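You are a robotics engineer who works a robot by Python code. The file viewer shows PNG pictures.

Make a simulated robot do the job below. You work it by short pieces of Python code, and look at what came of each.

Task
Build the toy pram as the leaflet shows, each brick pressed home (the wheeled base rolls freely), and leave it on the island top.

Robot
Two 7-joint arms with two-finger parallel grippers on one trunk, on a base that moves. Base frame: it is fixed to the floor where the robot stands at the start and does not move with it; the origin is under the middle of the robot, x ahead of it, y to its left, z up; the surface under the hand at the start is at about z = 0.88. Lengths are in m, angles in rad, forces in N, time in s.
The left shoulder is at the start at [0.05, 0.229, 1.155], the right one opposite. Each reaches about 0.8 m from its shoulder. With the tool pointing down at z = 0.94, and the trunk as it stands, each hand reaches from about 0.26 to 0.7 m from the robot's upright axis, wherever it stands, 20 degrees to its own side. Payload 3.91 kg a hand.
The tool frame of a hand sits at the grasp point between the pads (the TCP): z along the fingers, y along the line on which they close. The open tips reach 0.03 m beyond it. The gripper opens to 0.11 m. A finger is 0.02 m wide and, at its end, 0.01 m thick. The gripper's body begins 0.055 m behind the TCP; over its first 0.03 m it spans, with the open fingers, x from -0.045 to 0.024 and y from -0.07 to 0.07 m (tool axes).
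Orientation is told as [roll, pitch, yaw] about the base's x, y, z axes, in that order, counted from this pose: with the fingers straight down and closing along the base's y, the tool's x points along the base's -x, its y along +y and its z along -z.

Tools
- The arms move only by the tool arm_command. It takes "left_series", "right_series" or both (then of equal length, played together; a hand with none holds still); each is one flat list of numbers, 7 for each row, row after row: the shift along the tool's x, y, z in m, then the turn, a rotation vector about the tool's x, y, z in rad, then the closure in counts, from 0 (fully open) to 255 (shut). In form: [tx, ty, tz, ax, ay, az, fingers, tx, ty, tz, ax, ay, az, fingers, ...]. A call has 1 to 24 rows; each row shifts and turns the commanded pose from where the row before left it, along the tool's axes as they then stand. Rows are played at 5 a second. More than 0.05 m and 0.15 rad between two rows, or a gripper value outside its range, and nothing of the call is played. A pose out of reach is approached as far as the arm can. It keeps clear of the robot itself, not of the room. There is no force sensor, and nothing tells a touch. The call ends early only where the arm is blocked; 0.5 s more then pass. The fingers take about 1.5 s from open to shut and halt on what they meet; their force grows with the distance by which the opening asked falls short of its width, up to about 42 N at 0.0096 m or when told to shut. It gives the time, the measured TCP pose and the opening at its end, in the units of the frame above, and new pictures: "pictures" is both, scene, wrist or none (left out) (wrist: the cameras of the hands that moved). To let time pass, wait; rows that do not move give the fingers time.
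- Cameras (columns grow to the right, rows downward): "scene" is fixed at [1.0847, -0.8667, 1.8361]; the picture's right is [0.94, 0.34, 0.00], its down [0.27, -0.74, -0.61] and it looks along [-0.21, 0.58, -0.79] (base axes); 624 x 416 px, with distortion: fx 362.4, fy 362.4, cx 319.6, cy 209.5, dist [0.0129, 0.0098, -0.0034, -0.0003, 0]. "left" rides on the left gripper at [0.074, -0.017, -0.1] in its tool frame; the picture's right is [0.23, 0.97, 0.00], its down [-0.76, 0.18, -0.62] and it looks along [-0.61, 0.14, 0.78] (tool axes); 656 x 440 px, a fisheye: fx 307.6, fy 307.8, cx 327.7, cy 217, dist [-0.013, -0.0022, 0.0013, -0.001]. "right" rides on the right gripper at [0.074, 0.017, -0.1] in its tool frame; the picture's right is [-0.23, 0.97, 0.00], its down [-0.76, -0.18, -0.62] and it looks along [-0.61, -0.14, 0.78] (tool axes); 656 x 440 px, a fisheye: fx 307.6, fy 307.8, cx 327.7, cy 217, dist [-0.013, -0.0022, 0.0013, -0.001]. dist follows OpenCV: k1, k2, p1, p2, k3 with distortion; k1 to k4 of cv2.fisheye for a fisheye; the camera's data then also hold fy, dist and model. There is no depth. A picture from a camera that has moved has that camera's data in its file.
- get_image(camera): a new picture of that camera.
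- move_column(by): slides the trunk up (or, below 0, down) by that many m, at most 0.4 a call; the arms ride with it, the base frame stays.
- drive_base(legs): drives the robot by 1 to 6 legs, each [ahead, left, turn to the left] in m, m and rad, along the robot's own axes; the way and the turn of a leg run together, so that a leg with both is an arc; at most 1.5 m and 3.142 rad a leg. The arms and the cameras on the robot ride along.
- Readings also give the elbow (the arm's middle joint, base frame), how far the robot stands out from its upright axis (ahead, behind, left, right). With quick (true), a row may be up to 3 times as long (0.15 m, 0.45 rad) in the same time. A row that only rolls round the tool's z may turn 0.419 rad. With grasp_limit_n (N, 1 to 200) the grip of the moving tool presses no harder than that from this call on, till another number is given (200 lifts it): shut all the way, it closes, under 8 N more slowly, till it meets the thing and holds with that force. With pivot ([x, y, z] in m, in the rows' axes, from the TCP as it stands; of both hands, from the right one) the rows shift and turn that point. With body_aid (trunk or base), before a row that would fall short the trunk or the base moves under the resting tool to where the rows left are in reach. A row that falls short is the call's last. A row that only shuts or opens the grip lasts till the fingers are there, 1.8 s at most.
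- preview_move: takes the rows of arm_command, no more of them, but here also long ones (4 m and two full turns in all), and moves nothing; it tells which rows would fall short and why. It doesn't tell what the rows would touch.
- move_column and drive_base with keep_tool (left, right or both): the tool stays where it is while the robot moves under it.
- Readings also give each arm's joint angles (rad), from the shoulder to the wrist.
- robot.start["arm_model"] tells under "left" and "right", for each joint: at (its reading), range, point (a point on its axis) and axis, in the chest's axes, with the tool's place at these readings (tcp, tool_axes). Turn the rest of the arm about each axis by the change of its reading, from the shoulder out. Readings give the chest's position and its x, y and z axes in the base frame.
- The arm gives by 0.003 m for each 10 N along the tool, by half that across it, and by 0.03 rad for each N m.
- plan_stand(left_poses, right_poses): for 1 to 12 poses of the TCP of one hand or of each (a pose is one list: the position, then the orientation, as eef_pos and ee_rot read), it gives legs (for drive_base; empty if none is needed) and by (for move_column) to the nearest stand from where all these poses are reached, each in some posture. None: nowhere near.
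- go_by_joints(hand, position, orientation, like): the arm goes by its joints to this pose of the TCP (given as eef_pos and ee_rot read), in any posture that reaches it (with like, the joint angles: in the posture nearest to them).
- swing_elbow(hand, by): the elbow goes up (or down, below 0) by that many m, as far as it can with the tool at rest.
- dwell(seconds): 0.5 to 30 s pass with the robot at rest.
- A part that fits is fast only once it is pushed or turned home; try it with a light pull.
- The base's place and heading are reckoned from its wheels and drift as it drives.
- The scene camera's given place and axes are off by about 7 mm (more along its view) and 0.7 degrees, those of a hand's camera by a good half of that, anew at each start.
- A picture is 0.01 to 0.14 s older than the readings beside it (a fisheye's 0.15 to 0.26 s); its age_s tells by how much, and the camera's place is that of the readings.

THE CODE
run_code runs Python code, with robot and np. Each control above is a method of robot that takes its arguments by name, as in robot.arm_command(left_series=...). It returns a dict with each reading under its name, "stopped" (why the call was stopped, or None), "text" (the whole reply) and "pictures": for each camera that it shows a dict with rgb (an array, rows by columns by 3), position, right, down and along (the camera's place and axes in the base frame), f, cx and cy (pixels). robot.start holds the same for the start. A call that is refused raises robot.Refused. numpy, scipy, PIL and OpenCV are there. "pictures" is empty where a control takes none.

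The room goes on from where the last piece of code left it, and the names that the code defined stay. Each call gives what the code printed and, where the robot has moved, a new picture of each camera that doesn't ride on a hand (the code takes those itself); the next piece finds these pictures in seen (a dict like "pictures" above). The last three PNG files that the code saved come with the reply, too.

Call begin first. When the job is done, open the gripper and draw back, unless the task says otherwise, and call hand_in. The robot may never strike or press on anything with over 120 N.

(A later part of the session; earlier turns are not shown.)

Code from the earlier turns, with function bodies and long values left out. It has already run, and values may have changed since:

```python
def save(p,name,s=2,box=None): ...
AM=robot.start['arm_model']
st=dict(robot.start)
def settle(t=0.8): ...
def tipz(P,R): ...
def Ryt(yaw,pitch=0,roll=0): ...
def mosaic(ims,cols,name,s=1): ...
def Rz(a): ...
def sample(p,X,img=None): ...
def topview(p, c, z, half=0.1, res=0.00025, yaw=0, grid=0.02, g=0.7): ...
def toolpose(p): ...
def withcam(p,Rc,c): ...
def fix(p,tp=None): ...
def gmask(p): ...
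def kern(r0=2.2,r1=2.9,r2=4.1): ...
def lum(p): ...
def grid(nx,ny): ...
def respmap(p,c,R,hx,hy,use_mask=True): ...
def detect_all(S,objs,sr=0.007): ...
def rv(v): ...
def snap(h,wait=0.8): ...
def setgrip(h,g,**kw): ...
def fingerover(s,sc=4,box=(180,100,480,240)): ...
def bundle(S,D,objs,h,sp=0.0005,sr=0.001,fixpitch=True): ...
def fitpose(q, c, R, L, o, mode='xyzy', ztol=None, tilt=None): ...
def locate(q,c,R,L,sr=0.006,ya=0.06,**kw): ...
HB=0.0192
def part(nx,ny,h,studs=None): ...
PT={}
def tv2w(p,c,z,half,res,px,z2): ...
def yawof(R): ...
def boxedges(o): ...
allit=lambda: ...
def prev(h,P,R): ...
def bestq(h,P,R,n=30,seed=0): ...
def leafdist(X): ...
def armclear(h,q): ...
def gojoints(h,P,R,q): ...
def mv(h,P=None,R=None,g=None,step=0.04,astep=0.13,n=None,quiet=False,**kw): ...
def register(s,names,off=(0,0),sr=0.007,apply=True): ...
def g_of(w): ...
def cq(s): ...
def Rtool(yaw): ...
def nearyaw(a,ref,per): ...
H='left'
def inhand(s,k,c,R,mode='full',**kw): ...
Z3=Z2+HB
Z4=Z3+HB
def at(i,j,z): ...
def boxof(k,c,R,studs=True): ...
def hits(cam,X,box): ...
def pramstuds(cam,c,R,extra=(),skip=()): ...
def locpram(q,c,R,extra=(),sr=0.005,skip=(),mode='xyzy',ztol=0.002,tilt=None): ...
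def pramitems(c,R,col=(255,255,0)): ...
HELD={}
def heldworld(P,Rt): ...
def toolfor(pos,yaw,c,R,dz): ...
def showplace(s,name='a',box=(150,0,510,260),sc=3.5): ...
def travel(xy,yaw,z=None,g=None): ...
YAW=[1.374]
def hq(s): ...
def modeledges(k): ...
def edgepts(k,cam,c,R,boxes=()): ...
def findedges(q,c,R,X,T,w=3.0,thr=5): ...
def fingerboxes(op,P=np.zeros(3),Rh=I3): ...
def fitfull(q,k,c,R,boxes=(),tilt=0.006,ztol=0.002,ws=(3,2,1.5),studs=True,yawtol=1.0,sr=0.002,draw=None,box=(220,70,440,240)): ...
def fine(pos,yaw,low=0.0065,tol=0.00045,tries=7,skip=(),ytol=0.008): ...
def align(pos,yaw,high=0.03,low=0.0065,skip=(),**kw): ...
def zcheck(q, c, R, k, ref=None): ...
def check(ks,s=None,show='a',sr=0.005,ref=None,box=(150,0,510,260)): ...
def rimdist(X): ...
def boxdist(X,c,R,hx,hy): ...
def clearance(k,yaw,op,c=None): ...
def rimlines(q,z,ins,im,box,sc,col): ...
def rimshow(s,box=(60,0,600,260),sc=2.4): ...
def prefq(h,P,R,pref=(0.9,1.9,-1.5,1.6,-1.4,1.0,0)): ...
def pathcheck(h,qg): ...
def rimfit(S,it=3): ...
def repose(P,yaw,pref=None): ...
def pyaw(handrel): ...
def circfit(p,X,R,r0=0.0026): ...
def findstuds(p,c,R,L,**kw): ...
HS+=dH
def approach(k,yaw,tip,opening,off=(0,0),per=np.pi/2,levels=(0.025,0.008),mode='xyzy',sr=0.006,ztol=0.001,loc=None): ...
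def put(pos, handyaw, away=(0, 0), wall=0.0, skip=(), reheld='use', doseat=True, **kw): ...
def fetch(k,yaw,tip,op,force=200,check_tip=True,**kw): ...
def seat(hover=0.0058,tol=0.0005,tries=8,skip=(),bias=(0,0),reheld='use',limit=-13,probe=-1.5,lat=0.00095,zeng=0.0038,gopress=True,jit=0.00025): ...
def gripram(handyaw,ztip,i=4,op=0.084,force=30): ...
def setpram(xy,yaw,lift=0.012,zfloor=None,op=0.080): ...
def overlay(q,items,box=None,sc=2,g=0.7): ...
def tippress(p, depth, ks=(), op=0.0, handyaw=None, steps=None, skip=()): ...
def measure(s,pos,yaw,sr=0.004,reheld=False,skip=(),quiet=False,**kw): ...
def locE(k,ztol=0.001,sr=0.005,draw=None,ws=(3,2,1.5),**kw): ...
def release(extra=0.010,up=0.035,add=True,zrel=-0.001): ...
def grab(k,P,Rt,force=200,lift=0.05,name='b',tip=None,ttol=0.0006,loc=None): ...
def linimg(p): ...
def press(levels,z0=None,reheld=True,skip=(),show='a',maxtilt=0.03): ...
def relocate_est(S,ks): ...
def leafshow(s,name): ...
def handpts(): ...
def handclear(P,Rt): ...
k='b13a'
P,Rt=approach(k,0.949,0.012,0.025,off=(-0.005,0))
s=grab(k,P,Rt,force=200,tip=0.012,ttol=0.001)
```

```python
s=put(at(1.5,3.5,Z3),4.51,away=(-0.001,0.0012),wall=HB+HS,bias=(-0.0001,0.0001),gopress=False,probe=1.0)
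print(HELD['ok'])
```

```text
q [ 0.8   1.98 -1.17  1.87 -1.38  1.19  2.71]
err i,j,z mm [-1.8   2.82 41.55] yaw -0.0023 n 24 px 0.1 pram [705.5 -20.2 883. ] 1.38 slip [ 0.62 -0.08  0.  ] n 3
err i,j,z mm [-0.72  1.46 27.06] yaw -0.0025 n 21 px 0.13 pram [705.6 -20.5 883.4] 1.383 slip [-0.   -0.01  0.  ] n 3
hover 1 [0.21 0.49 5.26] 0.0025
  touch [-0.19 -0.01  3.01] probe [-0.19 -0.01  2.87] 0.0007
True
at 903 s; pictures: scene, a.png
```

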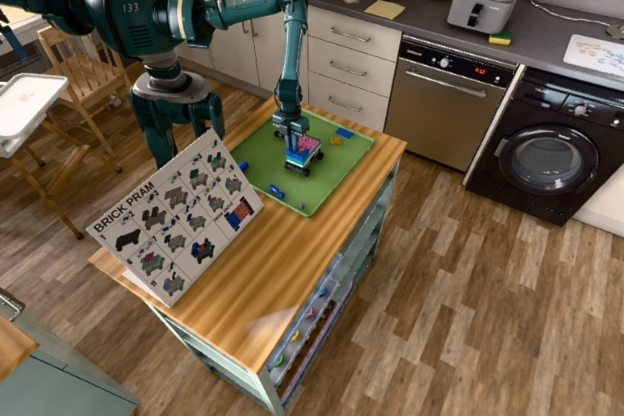

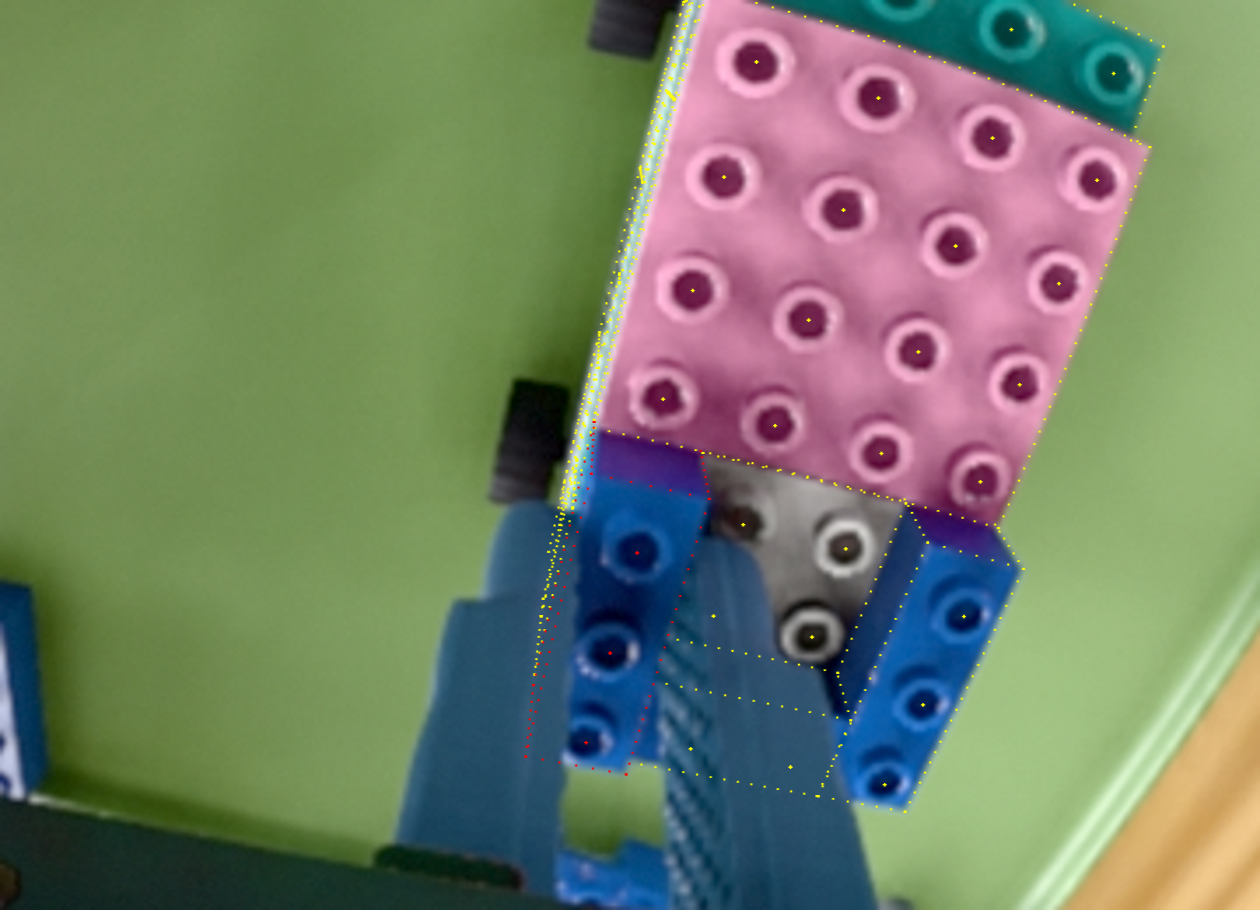

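```python
s=press([-1.5,-3.5,-5.5,-7])
```

```text
cmd -1.5 tilt [ 0.006 -0.004]: err i,j,z mm [-0.17  0.01  2.31] yaw 0.0017 n 20 px 0.14 pram [705.2 -20.3 881. ] 1.376 slip [0.02 0.02 0.  ] n 3
cmd -3.5 tilt [ 0.005 -0.005]: err i,j,z mm [-0.16  0.02 -0.21] yaw 0.0014 n 20 px 0.15 pram [705.2 -20.3 881.5] 1.376 slip [-0.01 -0.02  0.  ] n 3
cmd -5.5 tilt [ 0.004 -0.005]: err i,j,z mm [-0.16  0.04 -0.25] yaw 0.0011 n 20 px 0.14 pram [705.2 -20.3 879.6] 1.377 slip [ 0.01 -0.01  0.  ] n 3
cmd -7 tilt [ 0.003 -0.003]: err i,j,z mm [-0.16  0.07 -0.19] yaw 0.0011 n 20 px 0.12 pram [705.2 -20.3 878. ] 1.377 slip [-0.    0.02  0.  ] n 3
at 908 s; pictures: scene, a.png
```

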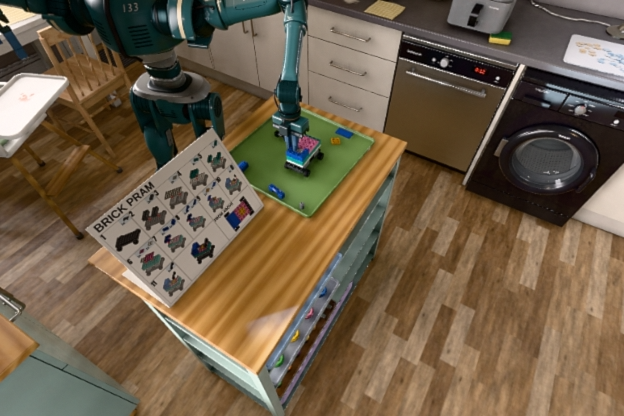

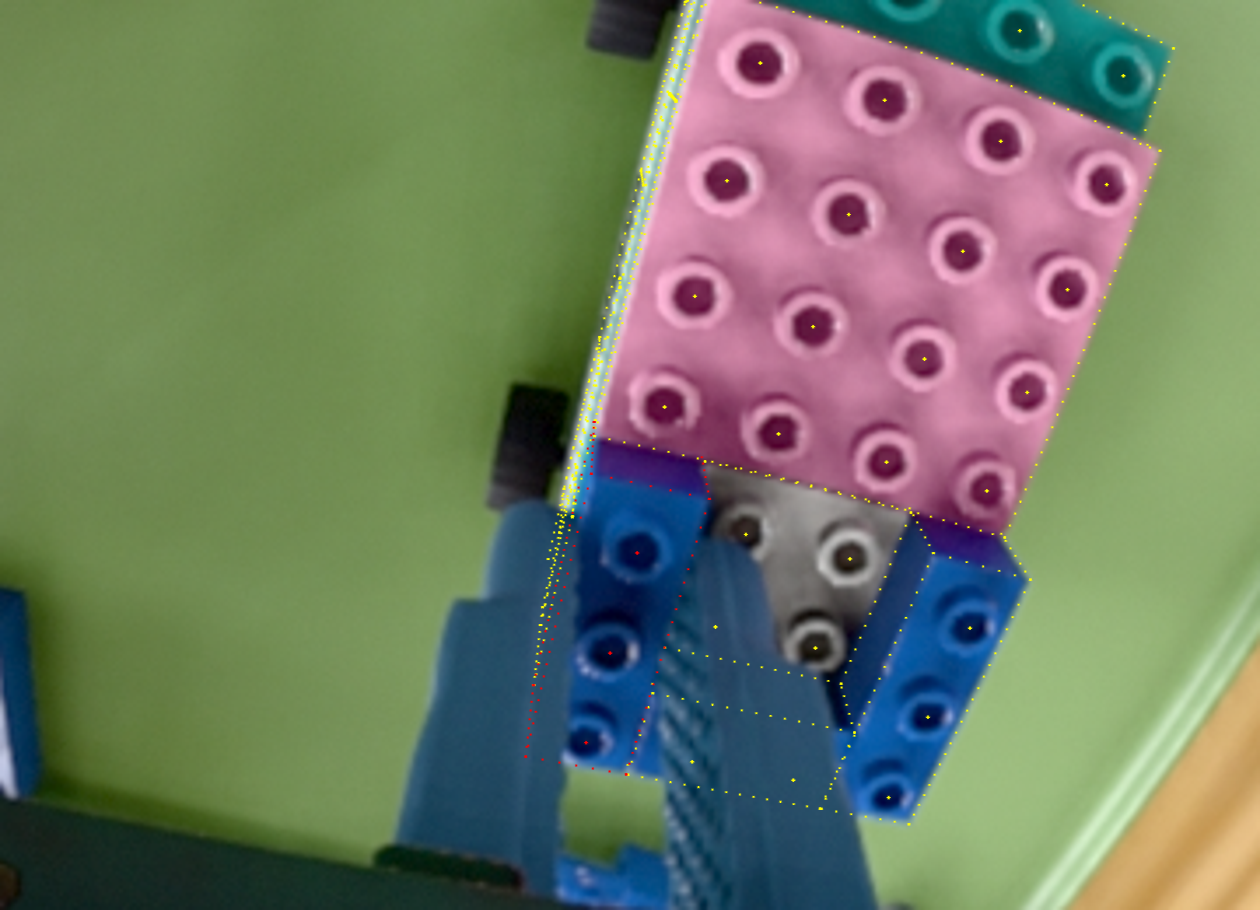

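```python
release(extra=0.008,up=0.035)
s=check(['b13a','b13b','b12'],box=(170,20,510,300))
print(PT['barch'].keys(),{k:v for k,v in PT['barch'].items() if k!='L'}, PT['barch']['L'])
print({k:v for k,v in PT['slope'].items() if k!='L'}, PT['slope']['L'])
```

```text
pram [705.1 -20.5 884.9] 1.377 tilt [-0.     -0.0029] n 24 px 0.11 0.43 | read-cmd [-0.2 -0.2 -0.9]
   b13a gap mm, n, nref, px (np.float64(0.12), 3, 21, 0.11)
   b13b gap mm, n, nref, px (np.float64(-0.06), 2, 22, 0.09)
   b12 gap mm, n, nref, px None
dict_keys(['nx', 'ny', 'h', 'L', 'c', 'R']) {'nx': 4, 'ny': 1, 'h': 0.0192, 'c': array([ 0.6655, -0.1855,  0.8842]), 'R': array([[ 0.9101,  0.4144,  0.    ],
       [-0.4144,  0.9101, -0.    ],
       [-0.    ,  0.    ,  1.    ]])} [[-0.024   0.      0.0234]
 [-0.008   0.      0.0234]
 [ 0.008   0.      0.0234]
 [ 0.024   0.      0.0234]]
{'nx': 4, 'ny': 2, 'h': 0.0192, 'c': array([ 0.4983, -0.1315,  0.8842]), 'R': array([[-0.208 ,  0.9781,  0.    ],
       [-0.9781, -0.208 , -0.    ],
       [-0.    ,  0.    ,  1.    ]])} [[-0.024   0.008   0.0234]
 [-0.008   0.008   0.0234]
 [ 0.008   0.008   0.0234]
 [ 0.024   0.008   0.0234]]
at 911 s; pictures: scene, a.png
```

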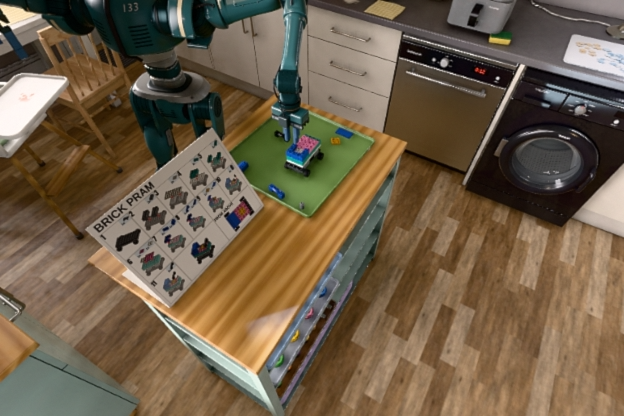

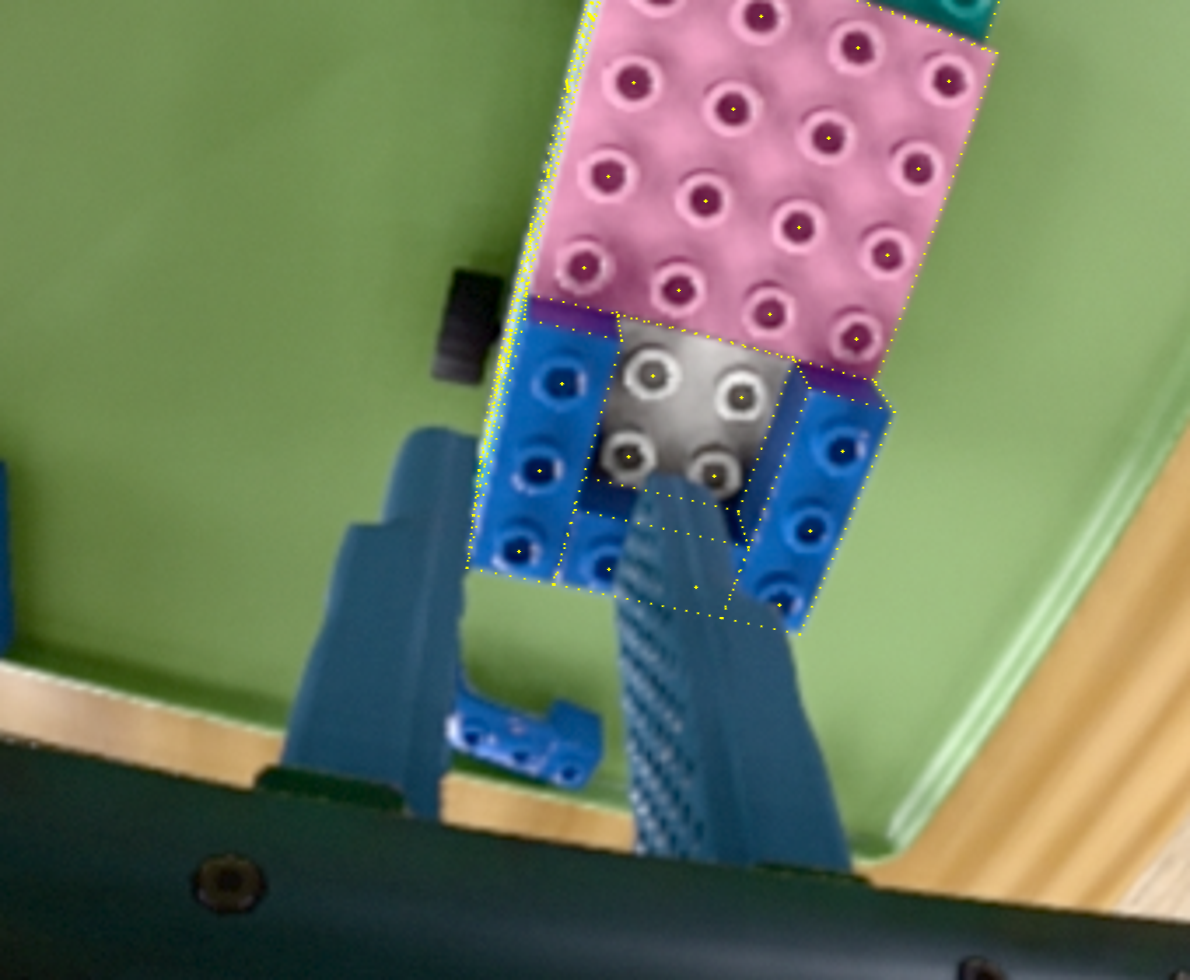

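```python
k='barch'
for y in (1.14,4.29):
    print(y,clearance(k,y,0.078),[handclear(np.r_[PT[k]['c'][:2],z],Rtool(y)) for z in (1.06,1.03,1.0,0.96,0.923)])
    q=prefq(H,np.r_[PT[k]['c'][:2],0.923],Rtool(y)); print(q if q is None else (np.round(q,2),armclear(H,q)))
    q=prefq(H,np.r_[PT[k]['c'][:2],1.055],Rtool(y)); print(q if q is None else (np.round(q,2),armclear(H,q)))
print(st['left_joint angles'])
```

```text
1.14 ('rim', np.float64(1.0)) [(85, 140), (75, 113), (66, 88), (60, 60), (46, 52)]
(array([ 0.95,  1.39, -1.38,  1.45, -1.63,  1.14, -0.53]), (0.029, 0.888))
(array([ 1.08,  1.51, -1.16,  1.59, -1.6 ,  1.5 , -0.51]), (0.072, 1.02))
4.29 ('rim', np.float64(1.4)) [(68, 150), (56, 124), (46, 102), (39, 66), (34, 29)]
(array([ 0.94,  1.39, -1.36,  1.44, -1.63,  1.15,  2.62]), (0.031, 0.888))
(array([ 1.08,  1.51, -1.16,  1.59, -1.6 ,  1.5 ,  2.64]), (0.069, 1.02))
[0.799, 1.957, -1.223, 1.861, -1.407, 1.133, 2.721]
at 911 s; pictures: none, as the robot has not moved
```

```python
travel([0.69,-0.07],1.14,g=g_of(0.076))
travel(PT[k]['c'],1.14); print('q',np.round(st[H+'_joint angles'],2),armclear(H,st[H+'_joint angles']))
P,Rt=approach(k,1.14,0.012,0.075)
print(P,st['left_joint angles'],armclear(H,st['left_joint angles']))
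```

```text
q [ 0.96  1.49 -1.02  1.57 -1.61  1.52 -0.51] (0.071, 1.022)
barch dz 0.036 corr mm [0.5 0.8 0.6] yaw 0.005 n 4 px 0.07
barch dz 0.008 corr mm [-0.5 -0.  -0.5] yaw -0.0 n 4 px 0.1
[ 0.6655 -0.1847  0.9272] [0.771, 1.393, -1.133, 1.454, -1.658, 1.21, -0.525] (0.036, 0.899)
at 924 s; pictures: scene, a.png
```

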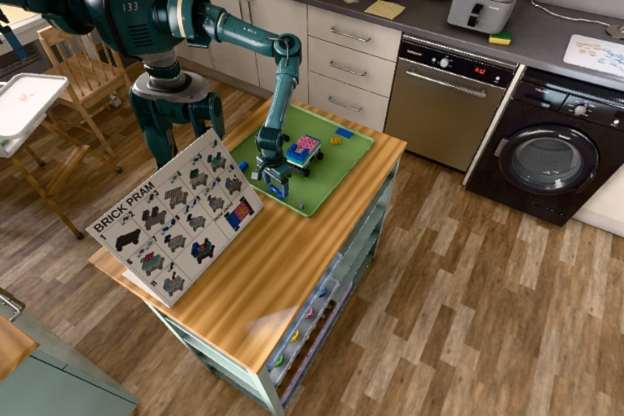

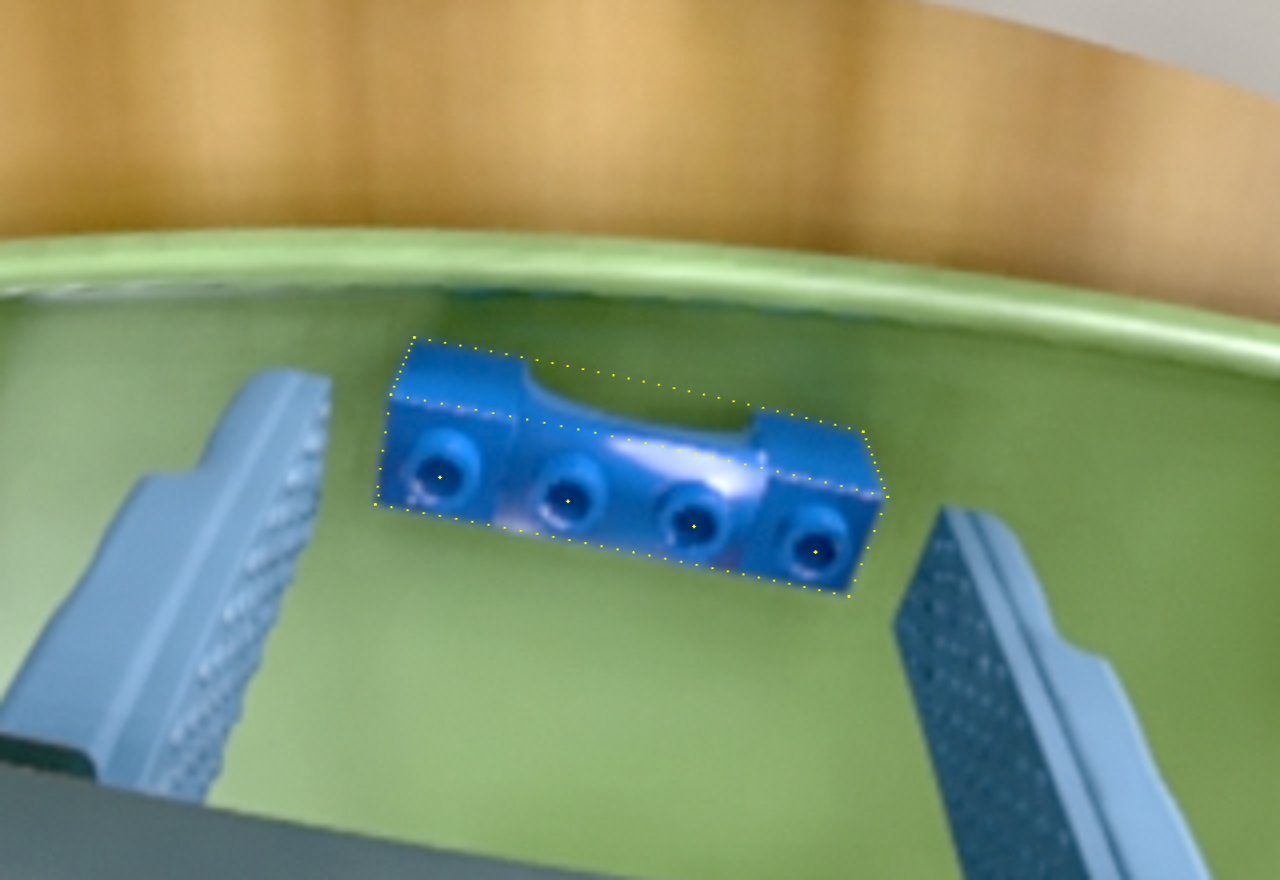

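```python
s=grab(k,P-[0,0,0.0005],Rt,force=200,tip=0.012,ttol=0.001)
print(HELD)
```

```text
before closing [ -0.1   -0.58 -43.11] tips over underside 12.21 by reading 12.05 4
opening 0.0624
in hand barch [ -0.27   0.26 -43.08] rot [-0.     -0.      0.0058] 4 0.16
opening 0.0624 expected [ -0.1   0.2 -43.1]
{'k': 'barch', 'c': array([-0.0003,  0.0003, -0.0431]), 'R': array([[ 0.,  1.,  0.],
       [-1.,  0., -0.],
       [-0.,  0.,  1.]])}
at 929 s; pictures: scene, b.png
```

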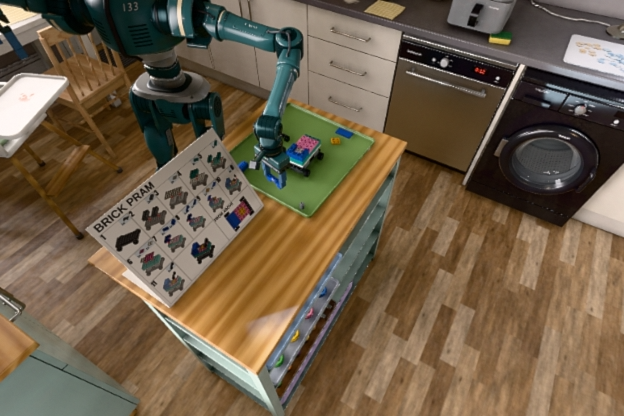

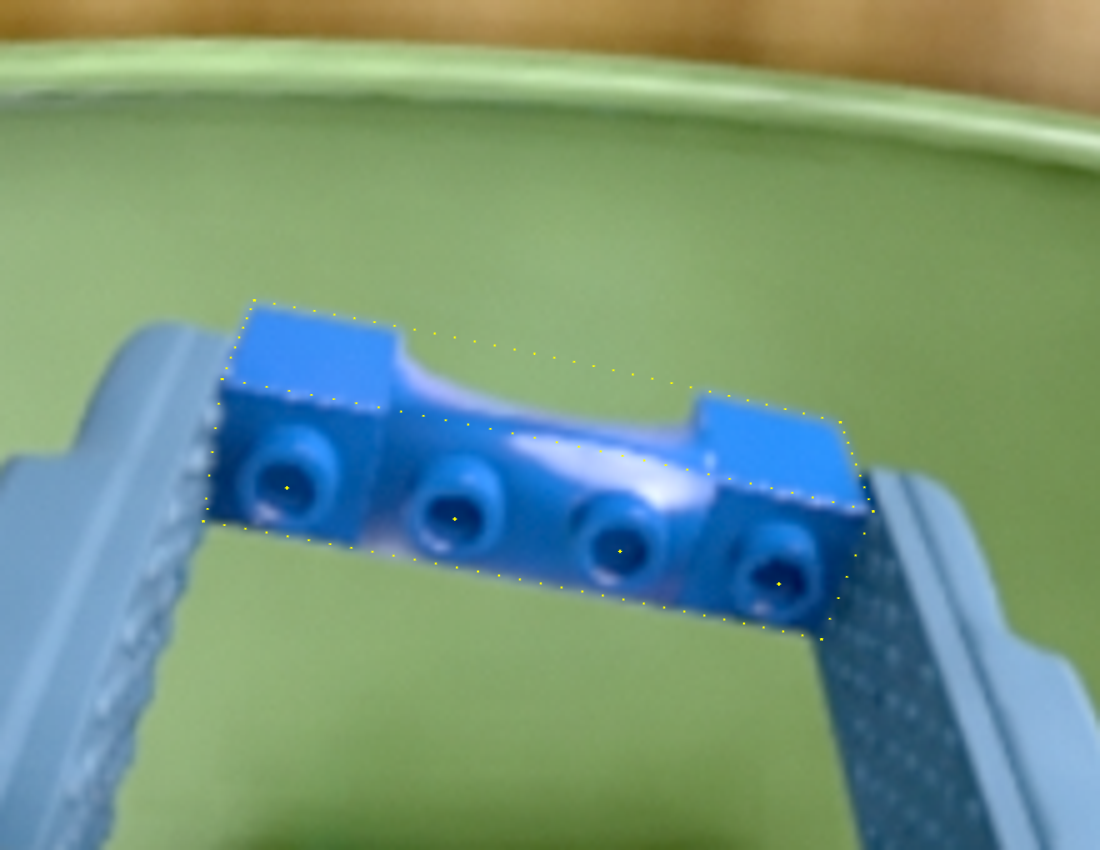

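```python
HELD['R']=Rz(0.004)@HELD['R']
travel([0.69,-0.06],1.14)
s=put(at(2.5,2,Z4),4.51,gopress=False,probe=1.2)
print(HELD['ok'])
```

```text
q [ 0.77  1.98 -1.18  1.78 -1.35  1.16  2.62]
err i,j,z mm [-0.37  0.92 30.99] yaw -0.005 n 20 px 0.12 pram [705.7 -20.6 883.9] 1.382 slip [ 0.36 -0.26 -0.  ] n 4
err i,j,z mm [-0.68 -0.32 12.08] yaw 0.0034 n 18 px 0.1 pram [705.6 -19.8 883.8] 1.378 slip [-0.01  0.   -0.  ] n 4
hover 3 [-0.19  0.29  6.06] -0.0043
  touch [-0.2  -0.07  2.96] probe [-0.23 -0.12  2.6 ] 0.0013
True
at 948 s; pictures: scene, a.png
```

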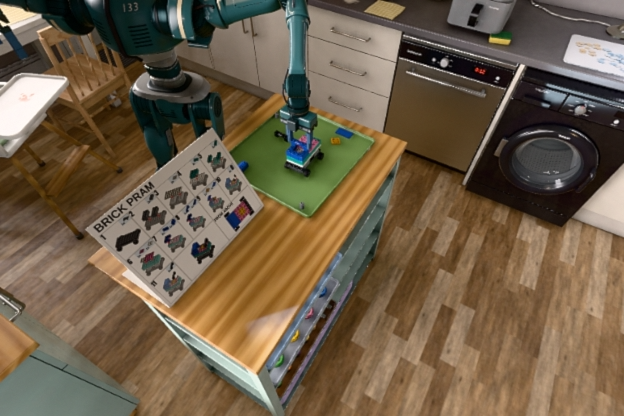

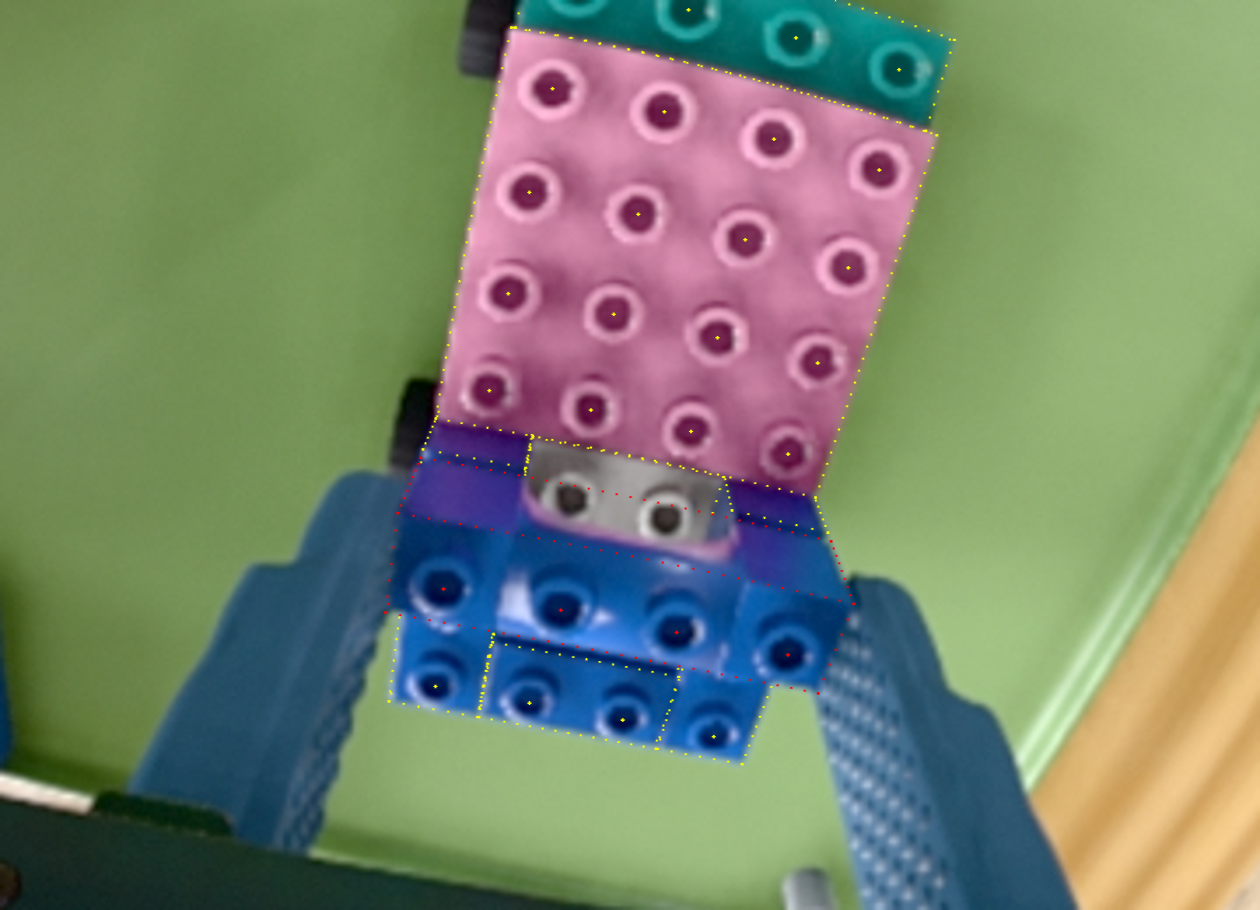

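```python
s=press([-1.0,-3,-5,-6.5])
```

```text
cmd -1.0 tilt [0.001 0.005]: err i,j,z mm [-0.23 -0.06  0.79] yaw 0.0012 n 22 px 0.13 pram [704.9 -19.3 882.3] 1.377 slip [ 0.02  0.01 -0.  ] n 4
cmd -3 tilt [0.003 0.004]: err i,j,z mm [-0.19 -0.07  0.02] yaw 0.0012 n 22 px 0.12 pram [704.9 -19.3 881.1] 1.377 slip [-0. -0. -0.] n 4
cmd -5 tilt [0.004 0.007]: err i,j,z mm [-0.19 -0.08 -0.09] yaw 0.0007 n 22 px 0.11 pram [704.9 -19.3 879.2] 1.377 slip [ 0.    0.01 -0.  ] n 4
cmd -6.5 tilt [0.004 0.007]: err i,j,z mm [-0.19 -0.07 -0.09] yaw 0.0005 n 22 px 0.08 pram [704.9 -19.3 877.7] 1.378 slip [ 0.01  0.01 -0.  ] n 4
at 953 s; pictures: scene, a.png
```

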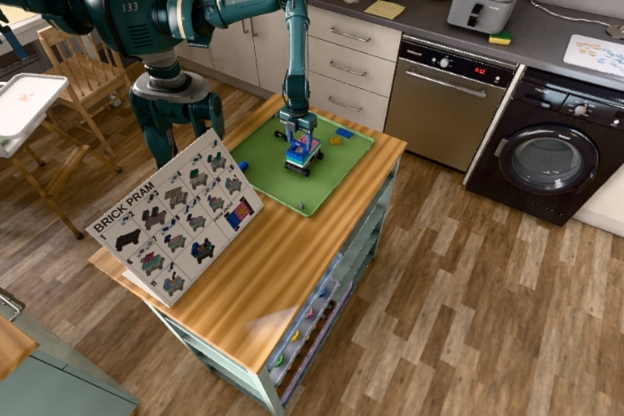

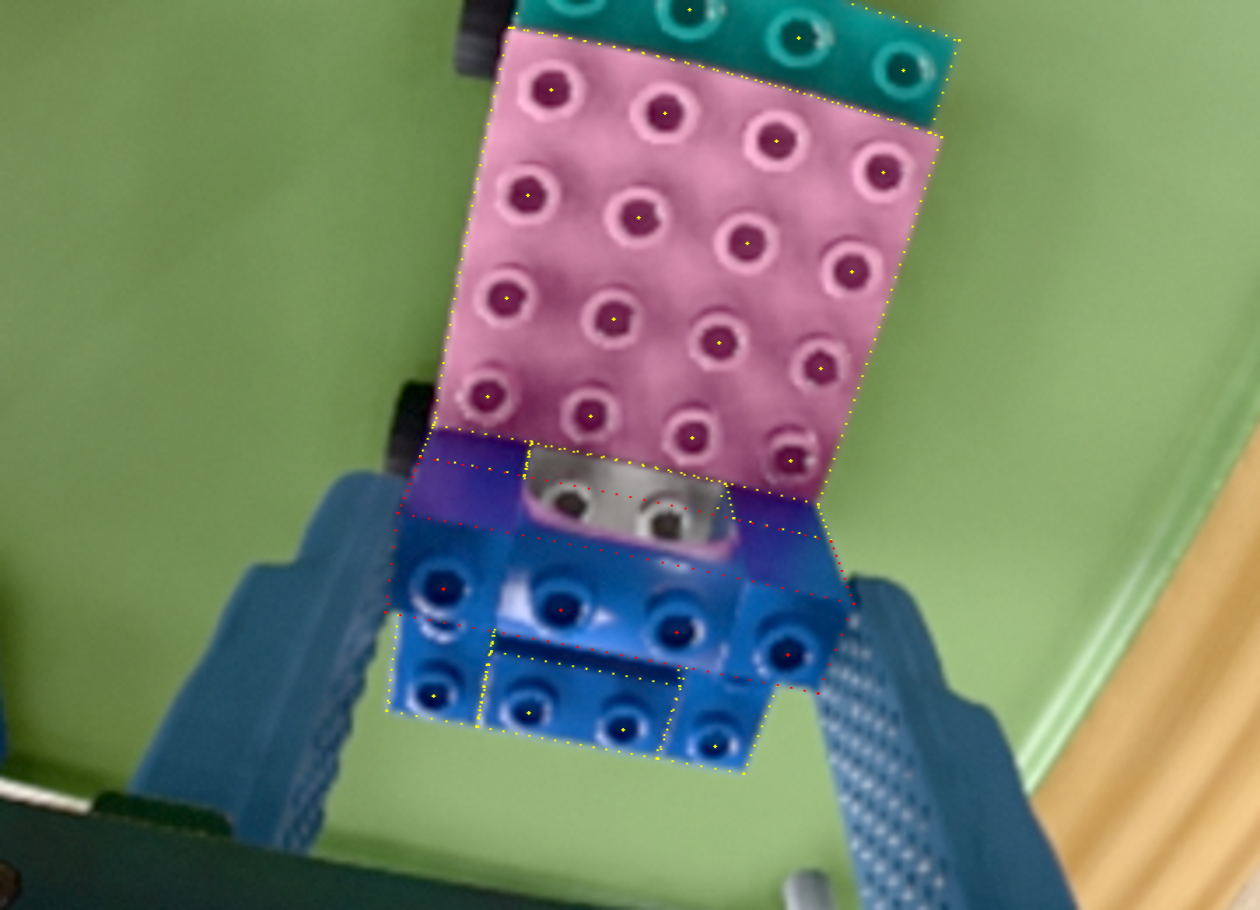

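```python
release(extra=0.010,up=0.035)
s=check(['barch','b13a','b13b','b12'],box=(170,20,510,300))
k='slope'; o=PT[k]; y0=yawof(o['R']); print(y0)
for y in (y0+np.pi/2,y0+np.pi,y0+1.5*np.pi,y0+2*np.pi):
    al=abs(np.sin(y-y0))>0.5
    print(round(y,2),'along' if al else 'across',clearance(k,y,0.072 if al else 0.044),[handclear(np.r_[o['c'][:2],z],Rtool(y)) for z in (1.06,1.03,1.0,0.96,0.927,0.916)])
    for z in(0.92,1.0):
        q=prefq(H,np.r_[o['c'][:2],z],Rtool(y)); print('   ',q if q is None else (np.round(q,2),armclear(H,q)))
X=np.array([(x,y,0) for x in(-.032,.032) for y in(-.016,0,.016)])@o['R'].T+o['c']; print(np.round(rimdist(X)*1000,1))
```

```text
pram [706.4 -19.5 883.2] 1.376 tilt [ 0.0046 -0.0037] n 26 px 0.12 0.41 | read-cmd [-1.   0.5  1.4]
   barch gap mm, n, nref, px (np.float64(0.02), 4, 22, 0.09)
   b13a gap mm, n, nref, px (np.float64(0.15), 1, 25, 0.12)
   b13b gap mm, n, nref, px (np.float64(-0.02), 1, 25, 0.03)
   b12 gap mm, n, nref, px None
-1.7802888533883239
-0.21 along ('rim', np.float64(-20.5)) [(16, 160), (16, 141), (16, 126), (17, 110), (25, 106), (29, 106)]
    (array([ 0.89,  1.47, -1.45,  2.09, -1.93,  1.12, -1.23]), (0.035, 0.885))
    (array([ 0.96,  1.57, -1.29,  2.21, -1.77,  1.31, -1.27]), (0.014, 0.965))
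1.36 across ('rim', np.float64(15.6)) [(21, 156), (12, 135), (3, 115), (0, 95), (17, 90), (23, 90)]
    (array([ 0.89,  1.47, -1.45,  2.09, -1.93,  1.12,  0.34]), (0.031, 0.885))
    (array([ 0.96,  1.57, -1.29,  2.21, -1.77,  1.31,  0.3 ]), (-0.008, 0.965))
2.93 along ('rim', np.float64(-20.5)) [(17, 172), (17, 147), (18, 124), (25, 92), (39, 72), (44, 68)]
    (array([ 0.88,  1.47, -1.45,  2.09, -1.93,  1.12,  1.91]), (0.035, 0.885))
    (array([ 0.96,  1.57, -1.29,  2.21, -1.77,  1.31,  1.87]), (0.028, 0.965))
4.5 across ('rim', np.float64(15.6)) [(38, 166), (36, 143), (35, 124), (35, 107), (35, 102), (36, 102)]
    (array([ 0.97,  1.47, -1.54,  2.09, -1.93,  1.12, -2.8 ]), (0.035, 0.885))
    (array([ 0.96,  1.57, -1.28,  2.21, -1.77,  1.31, -2.84]), (0.036, 0.965))
[59.1 60.  60.9 -4.8 -3.9 -3. ]
at 957 s; pictures: scene, a.png
```

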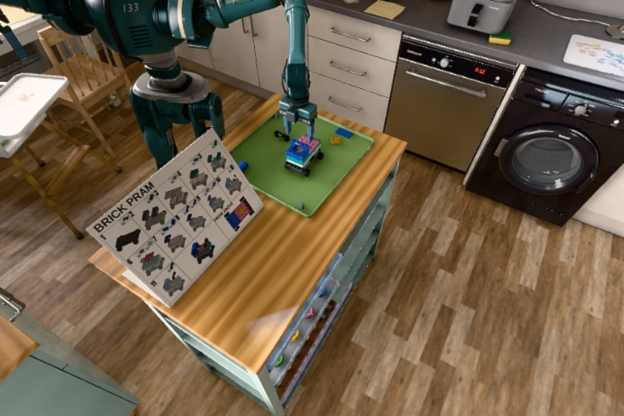

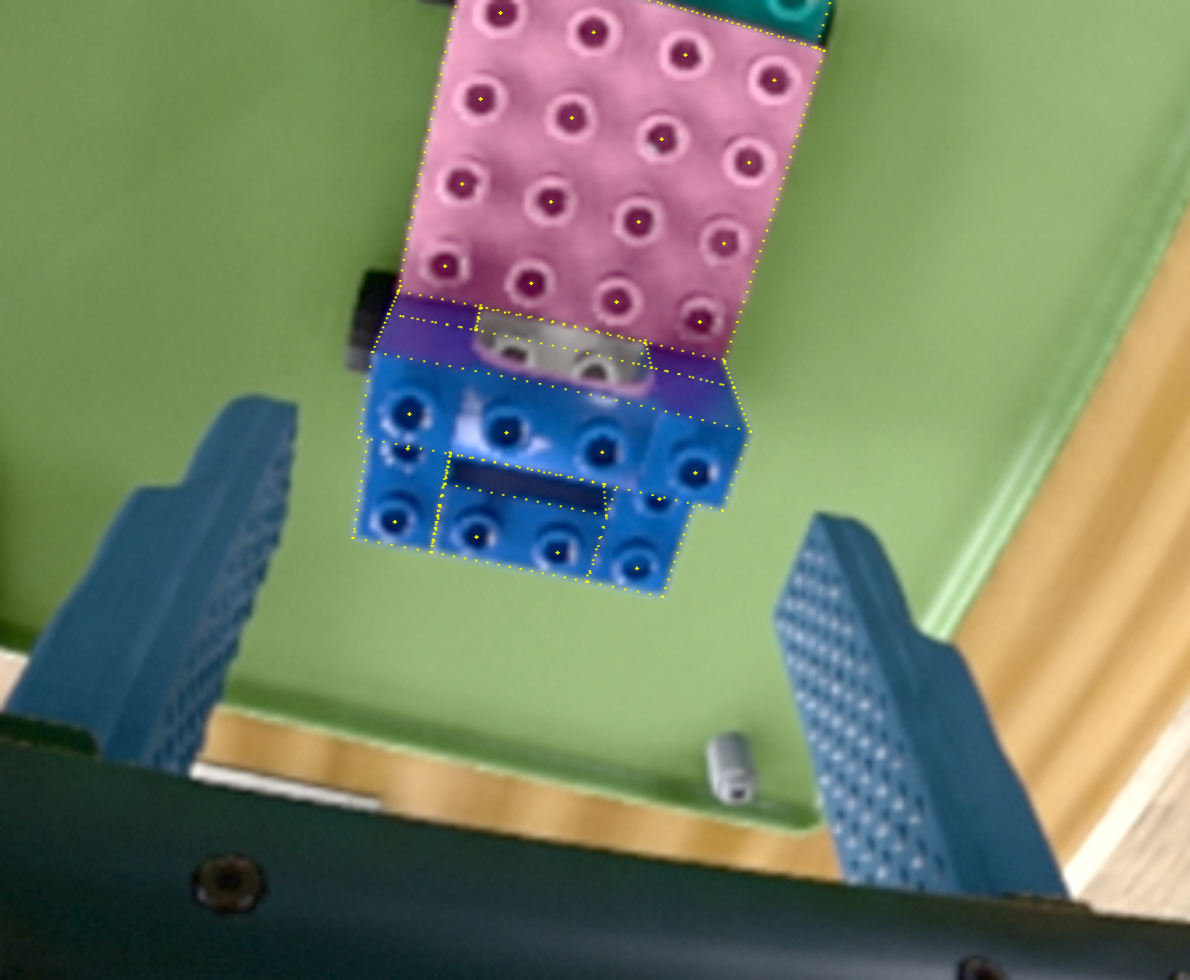

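```python
for P,y in (([0.60,-0.02,1.07],-0.3),([0.52,-0.06,1.04],-1.0),([0.503,-0.10,1.0],-1.6),([0.50,-0.122,0.97],-1.78),([0.50,-0.122,0.916],-1.78),([0.55,-0.04,0.94],-0.194)):
    q=prefq(H,np.array(P),Rtool(y)); print(P,y,np.round(q,2),armclear(H,q),handclear(np.array(P),Rtool(y)))
print(AM[H]['range'])
```

```text
[0.6, -0.02, 1.07] -0.3 [ 0.95  2.13 -1.27  2.2  -1.45  1.19 -1.93] (0.134, 1.035) (149, 124)
[0.52, -0.06, 1.04] -1.0 [ 0.89  1.92 -1.22  2.37 -1.63  1.21 -2.22] (0.087, 1.005) (79, 114)
[0.503, -0.1, 1.0] -1.6 [ 0.87  1.69 -1.26  2.28 -1.77  1.23 -2.68] (0.068, 0.965) (70, 113)
[0.5, -0.122, 0.97] -1.78 [ 0.92  1.57 -1.36  2.19 -1.84  1.22 -2.83] (0.042, 0.935) (45, 105)
[0.5, -0.122, 0.916] -1.78 [ 0.94  1.49 -1.54  2.1  -1.95  1.09 -2.79] (0.045, 0.881) (46, 97)
[0.55, -0.04, 0.94] -0.194 [ 0.82  1.82 -1.53  2.2  -1.87  0.92 -1.43] (0.102, 0.905) (116, 73)
[[-1.15192, 2.96706], [-0.40143, 2.56563], [-2.56563, 2.56563], [0.03491, 2.51327], [-2.86234, 2.86234], [-2.00713, 2.00713], [-3.00197, 3.00197]]
at 957 s; pictures: none, as the robot has not moved
```

```python
travel([0.62,-0.02],-0.3,z=1.075,g=g_of(0.046)); print(st['left_joint angles'])
for P,y in (([0.52,-0.06,1.04],-1.0),([0.503,-0.10,1.0],-1.6),([0.50,-0.115,0.98],-1.78)):
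    mv(H,np.array(P),Rtool(y),quiet=True,step=0.025); YAW[0]=y; print(st['left_joint angles'],armclear(H,st['left_joint angles']))
s=snap(H,0.7); relocate_est([s],['slope']); save(s,'b')
```

```text
[1.042, 2.107, -1.309, 2.128, -1.452, 1.264, -1.974]
[1.009, 1.897, -1.318, 2.367, -1.656, 1.248, -2.21] (0.085, 1.006)
[0.93, 1.679, -1.316, 2.278, -1.777, 1.241, -2.674] (0.067, 0.966)
[0.899, 1.604, -1.332, 2.22, -1.826, 1.218, -2.827] (0.051, 0.944)
slope 1 [1.  0.3 0. ] [ 0.4993 -0.1312] -1.783
at 971 s; pictures: scene, b.png
```

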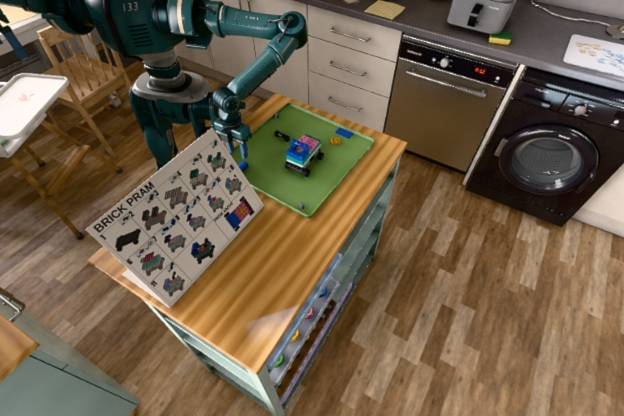

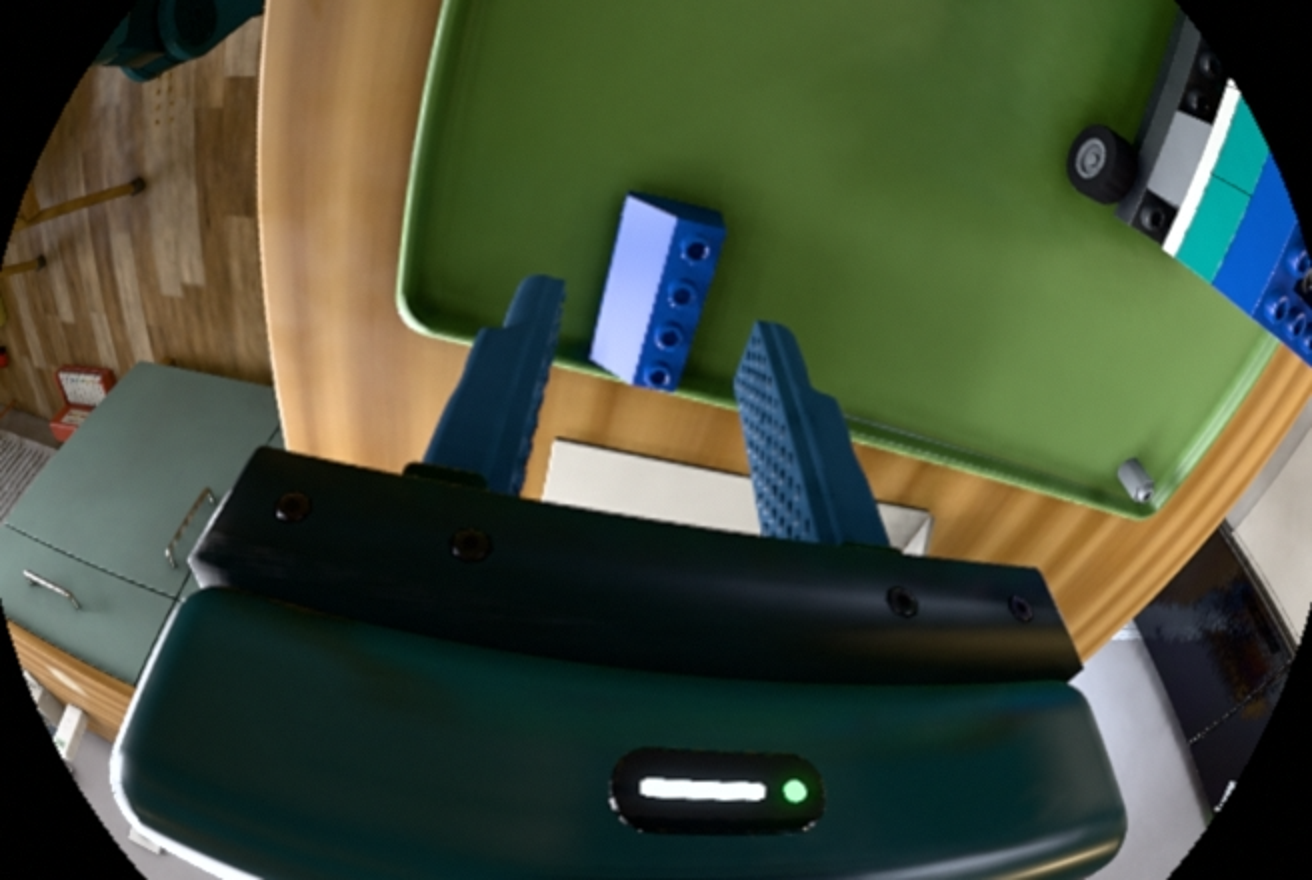

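```python
k='slope'
P,Rt=approach(k,-1.78,0.0008,0.044,off=(-0.005,0),levels=(0.015,0.008))
print(P,st['left_joint angles'],armclear(H,st['left_joint angles']))
```

```text
slope dz 0.038 corr mm [-1.2  1.7 -0.3] yaw -0.012 n 4 px 0.06
slope dz 0.008 corr mm [1.2 0.  0.5] yaw 0.009 n 4 px 0.17
[ 0.5003 -0.1245  0.9161] [0.813, 1.485, -1.388, 2.101, -1.939, 1.119, -2.817] (0.041, 0.888)
at 976 s; pictures: scene, a.png
```

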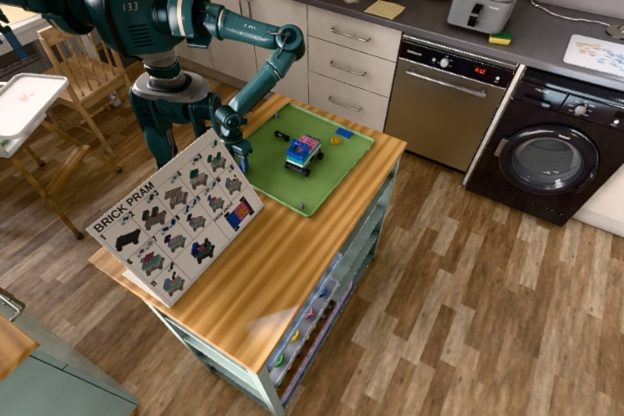

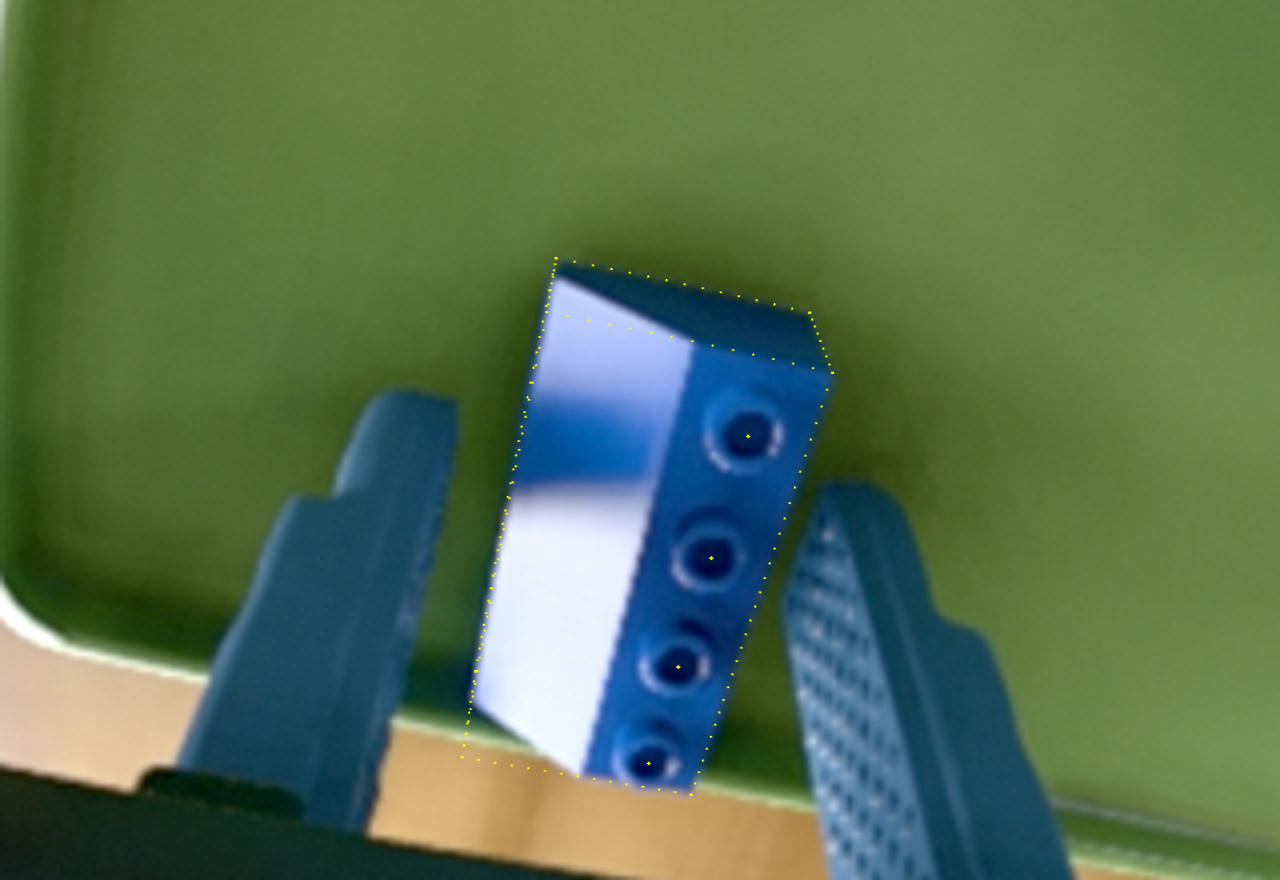

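```python
s=grab(k,P,Rt,force=12,lift=0.015,tip=0.0008,ttol=0.0006)
print(HELD); inhand(s,k,HELD['c'],HELD['R'],'xyzy',sr=0.003,ztol=0.003)
```

```text
before closing [  3.66  -1.3  -32.18] tips over underside 1.28 by reading 1.05 4
opening 0.0313
in hand slope [  3.87  -0.12 -32.16] rot [ 0.      0.     -0.0048] 4 0.09
opening 0.0314 expected [  3.7   0.2 -32.2]
{'k': 'slope', 'c': array([ 0.0039, -0.0001, -0.0322]), 'R': array([[ 1.,  0.,  0.],
       [ 0.,  1., -0.],
       [-0.,  0.,  1.]])}
in hand slope [  3.86  -0.12 -32.16] rot [ 0.     0.    -0.005] 4 0.09
at 981 s; pictures: scene, b.png
```

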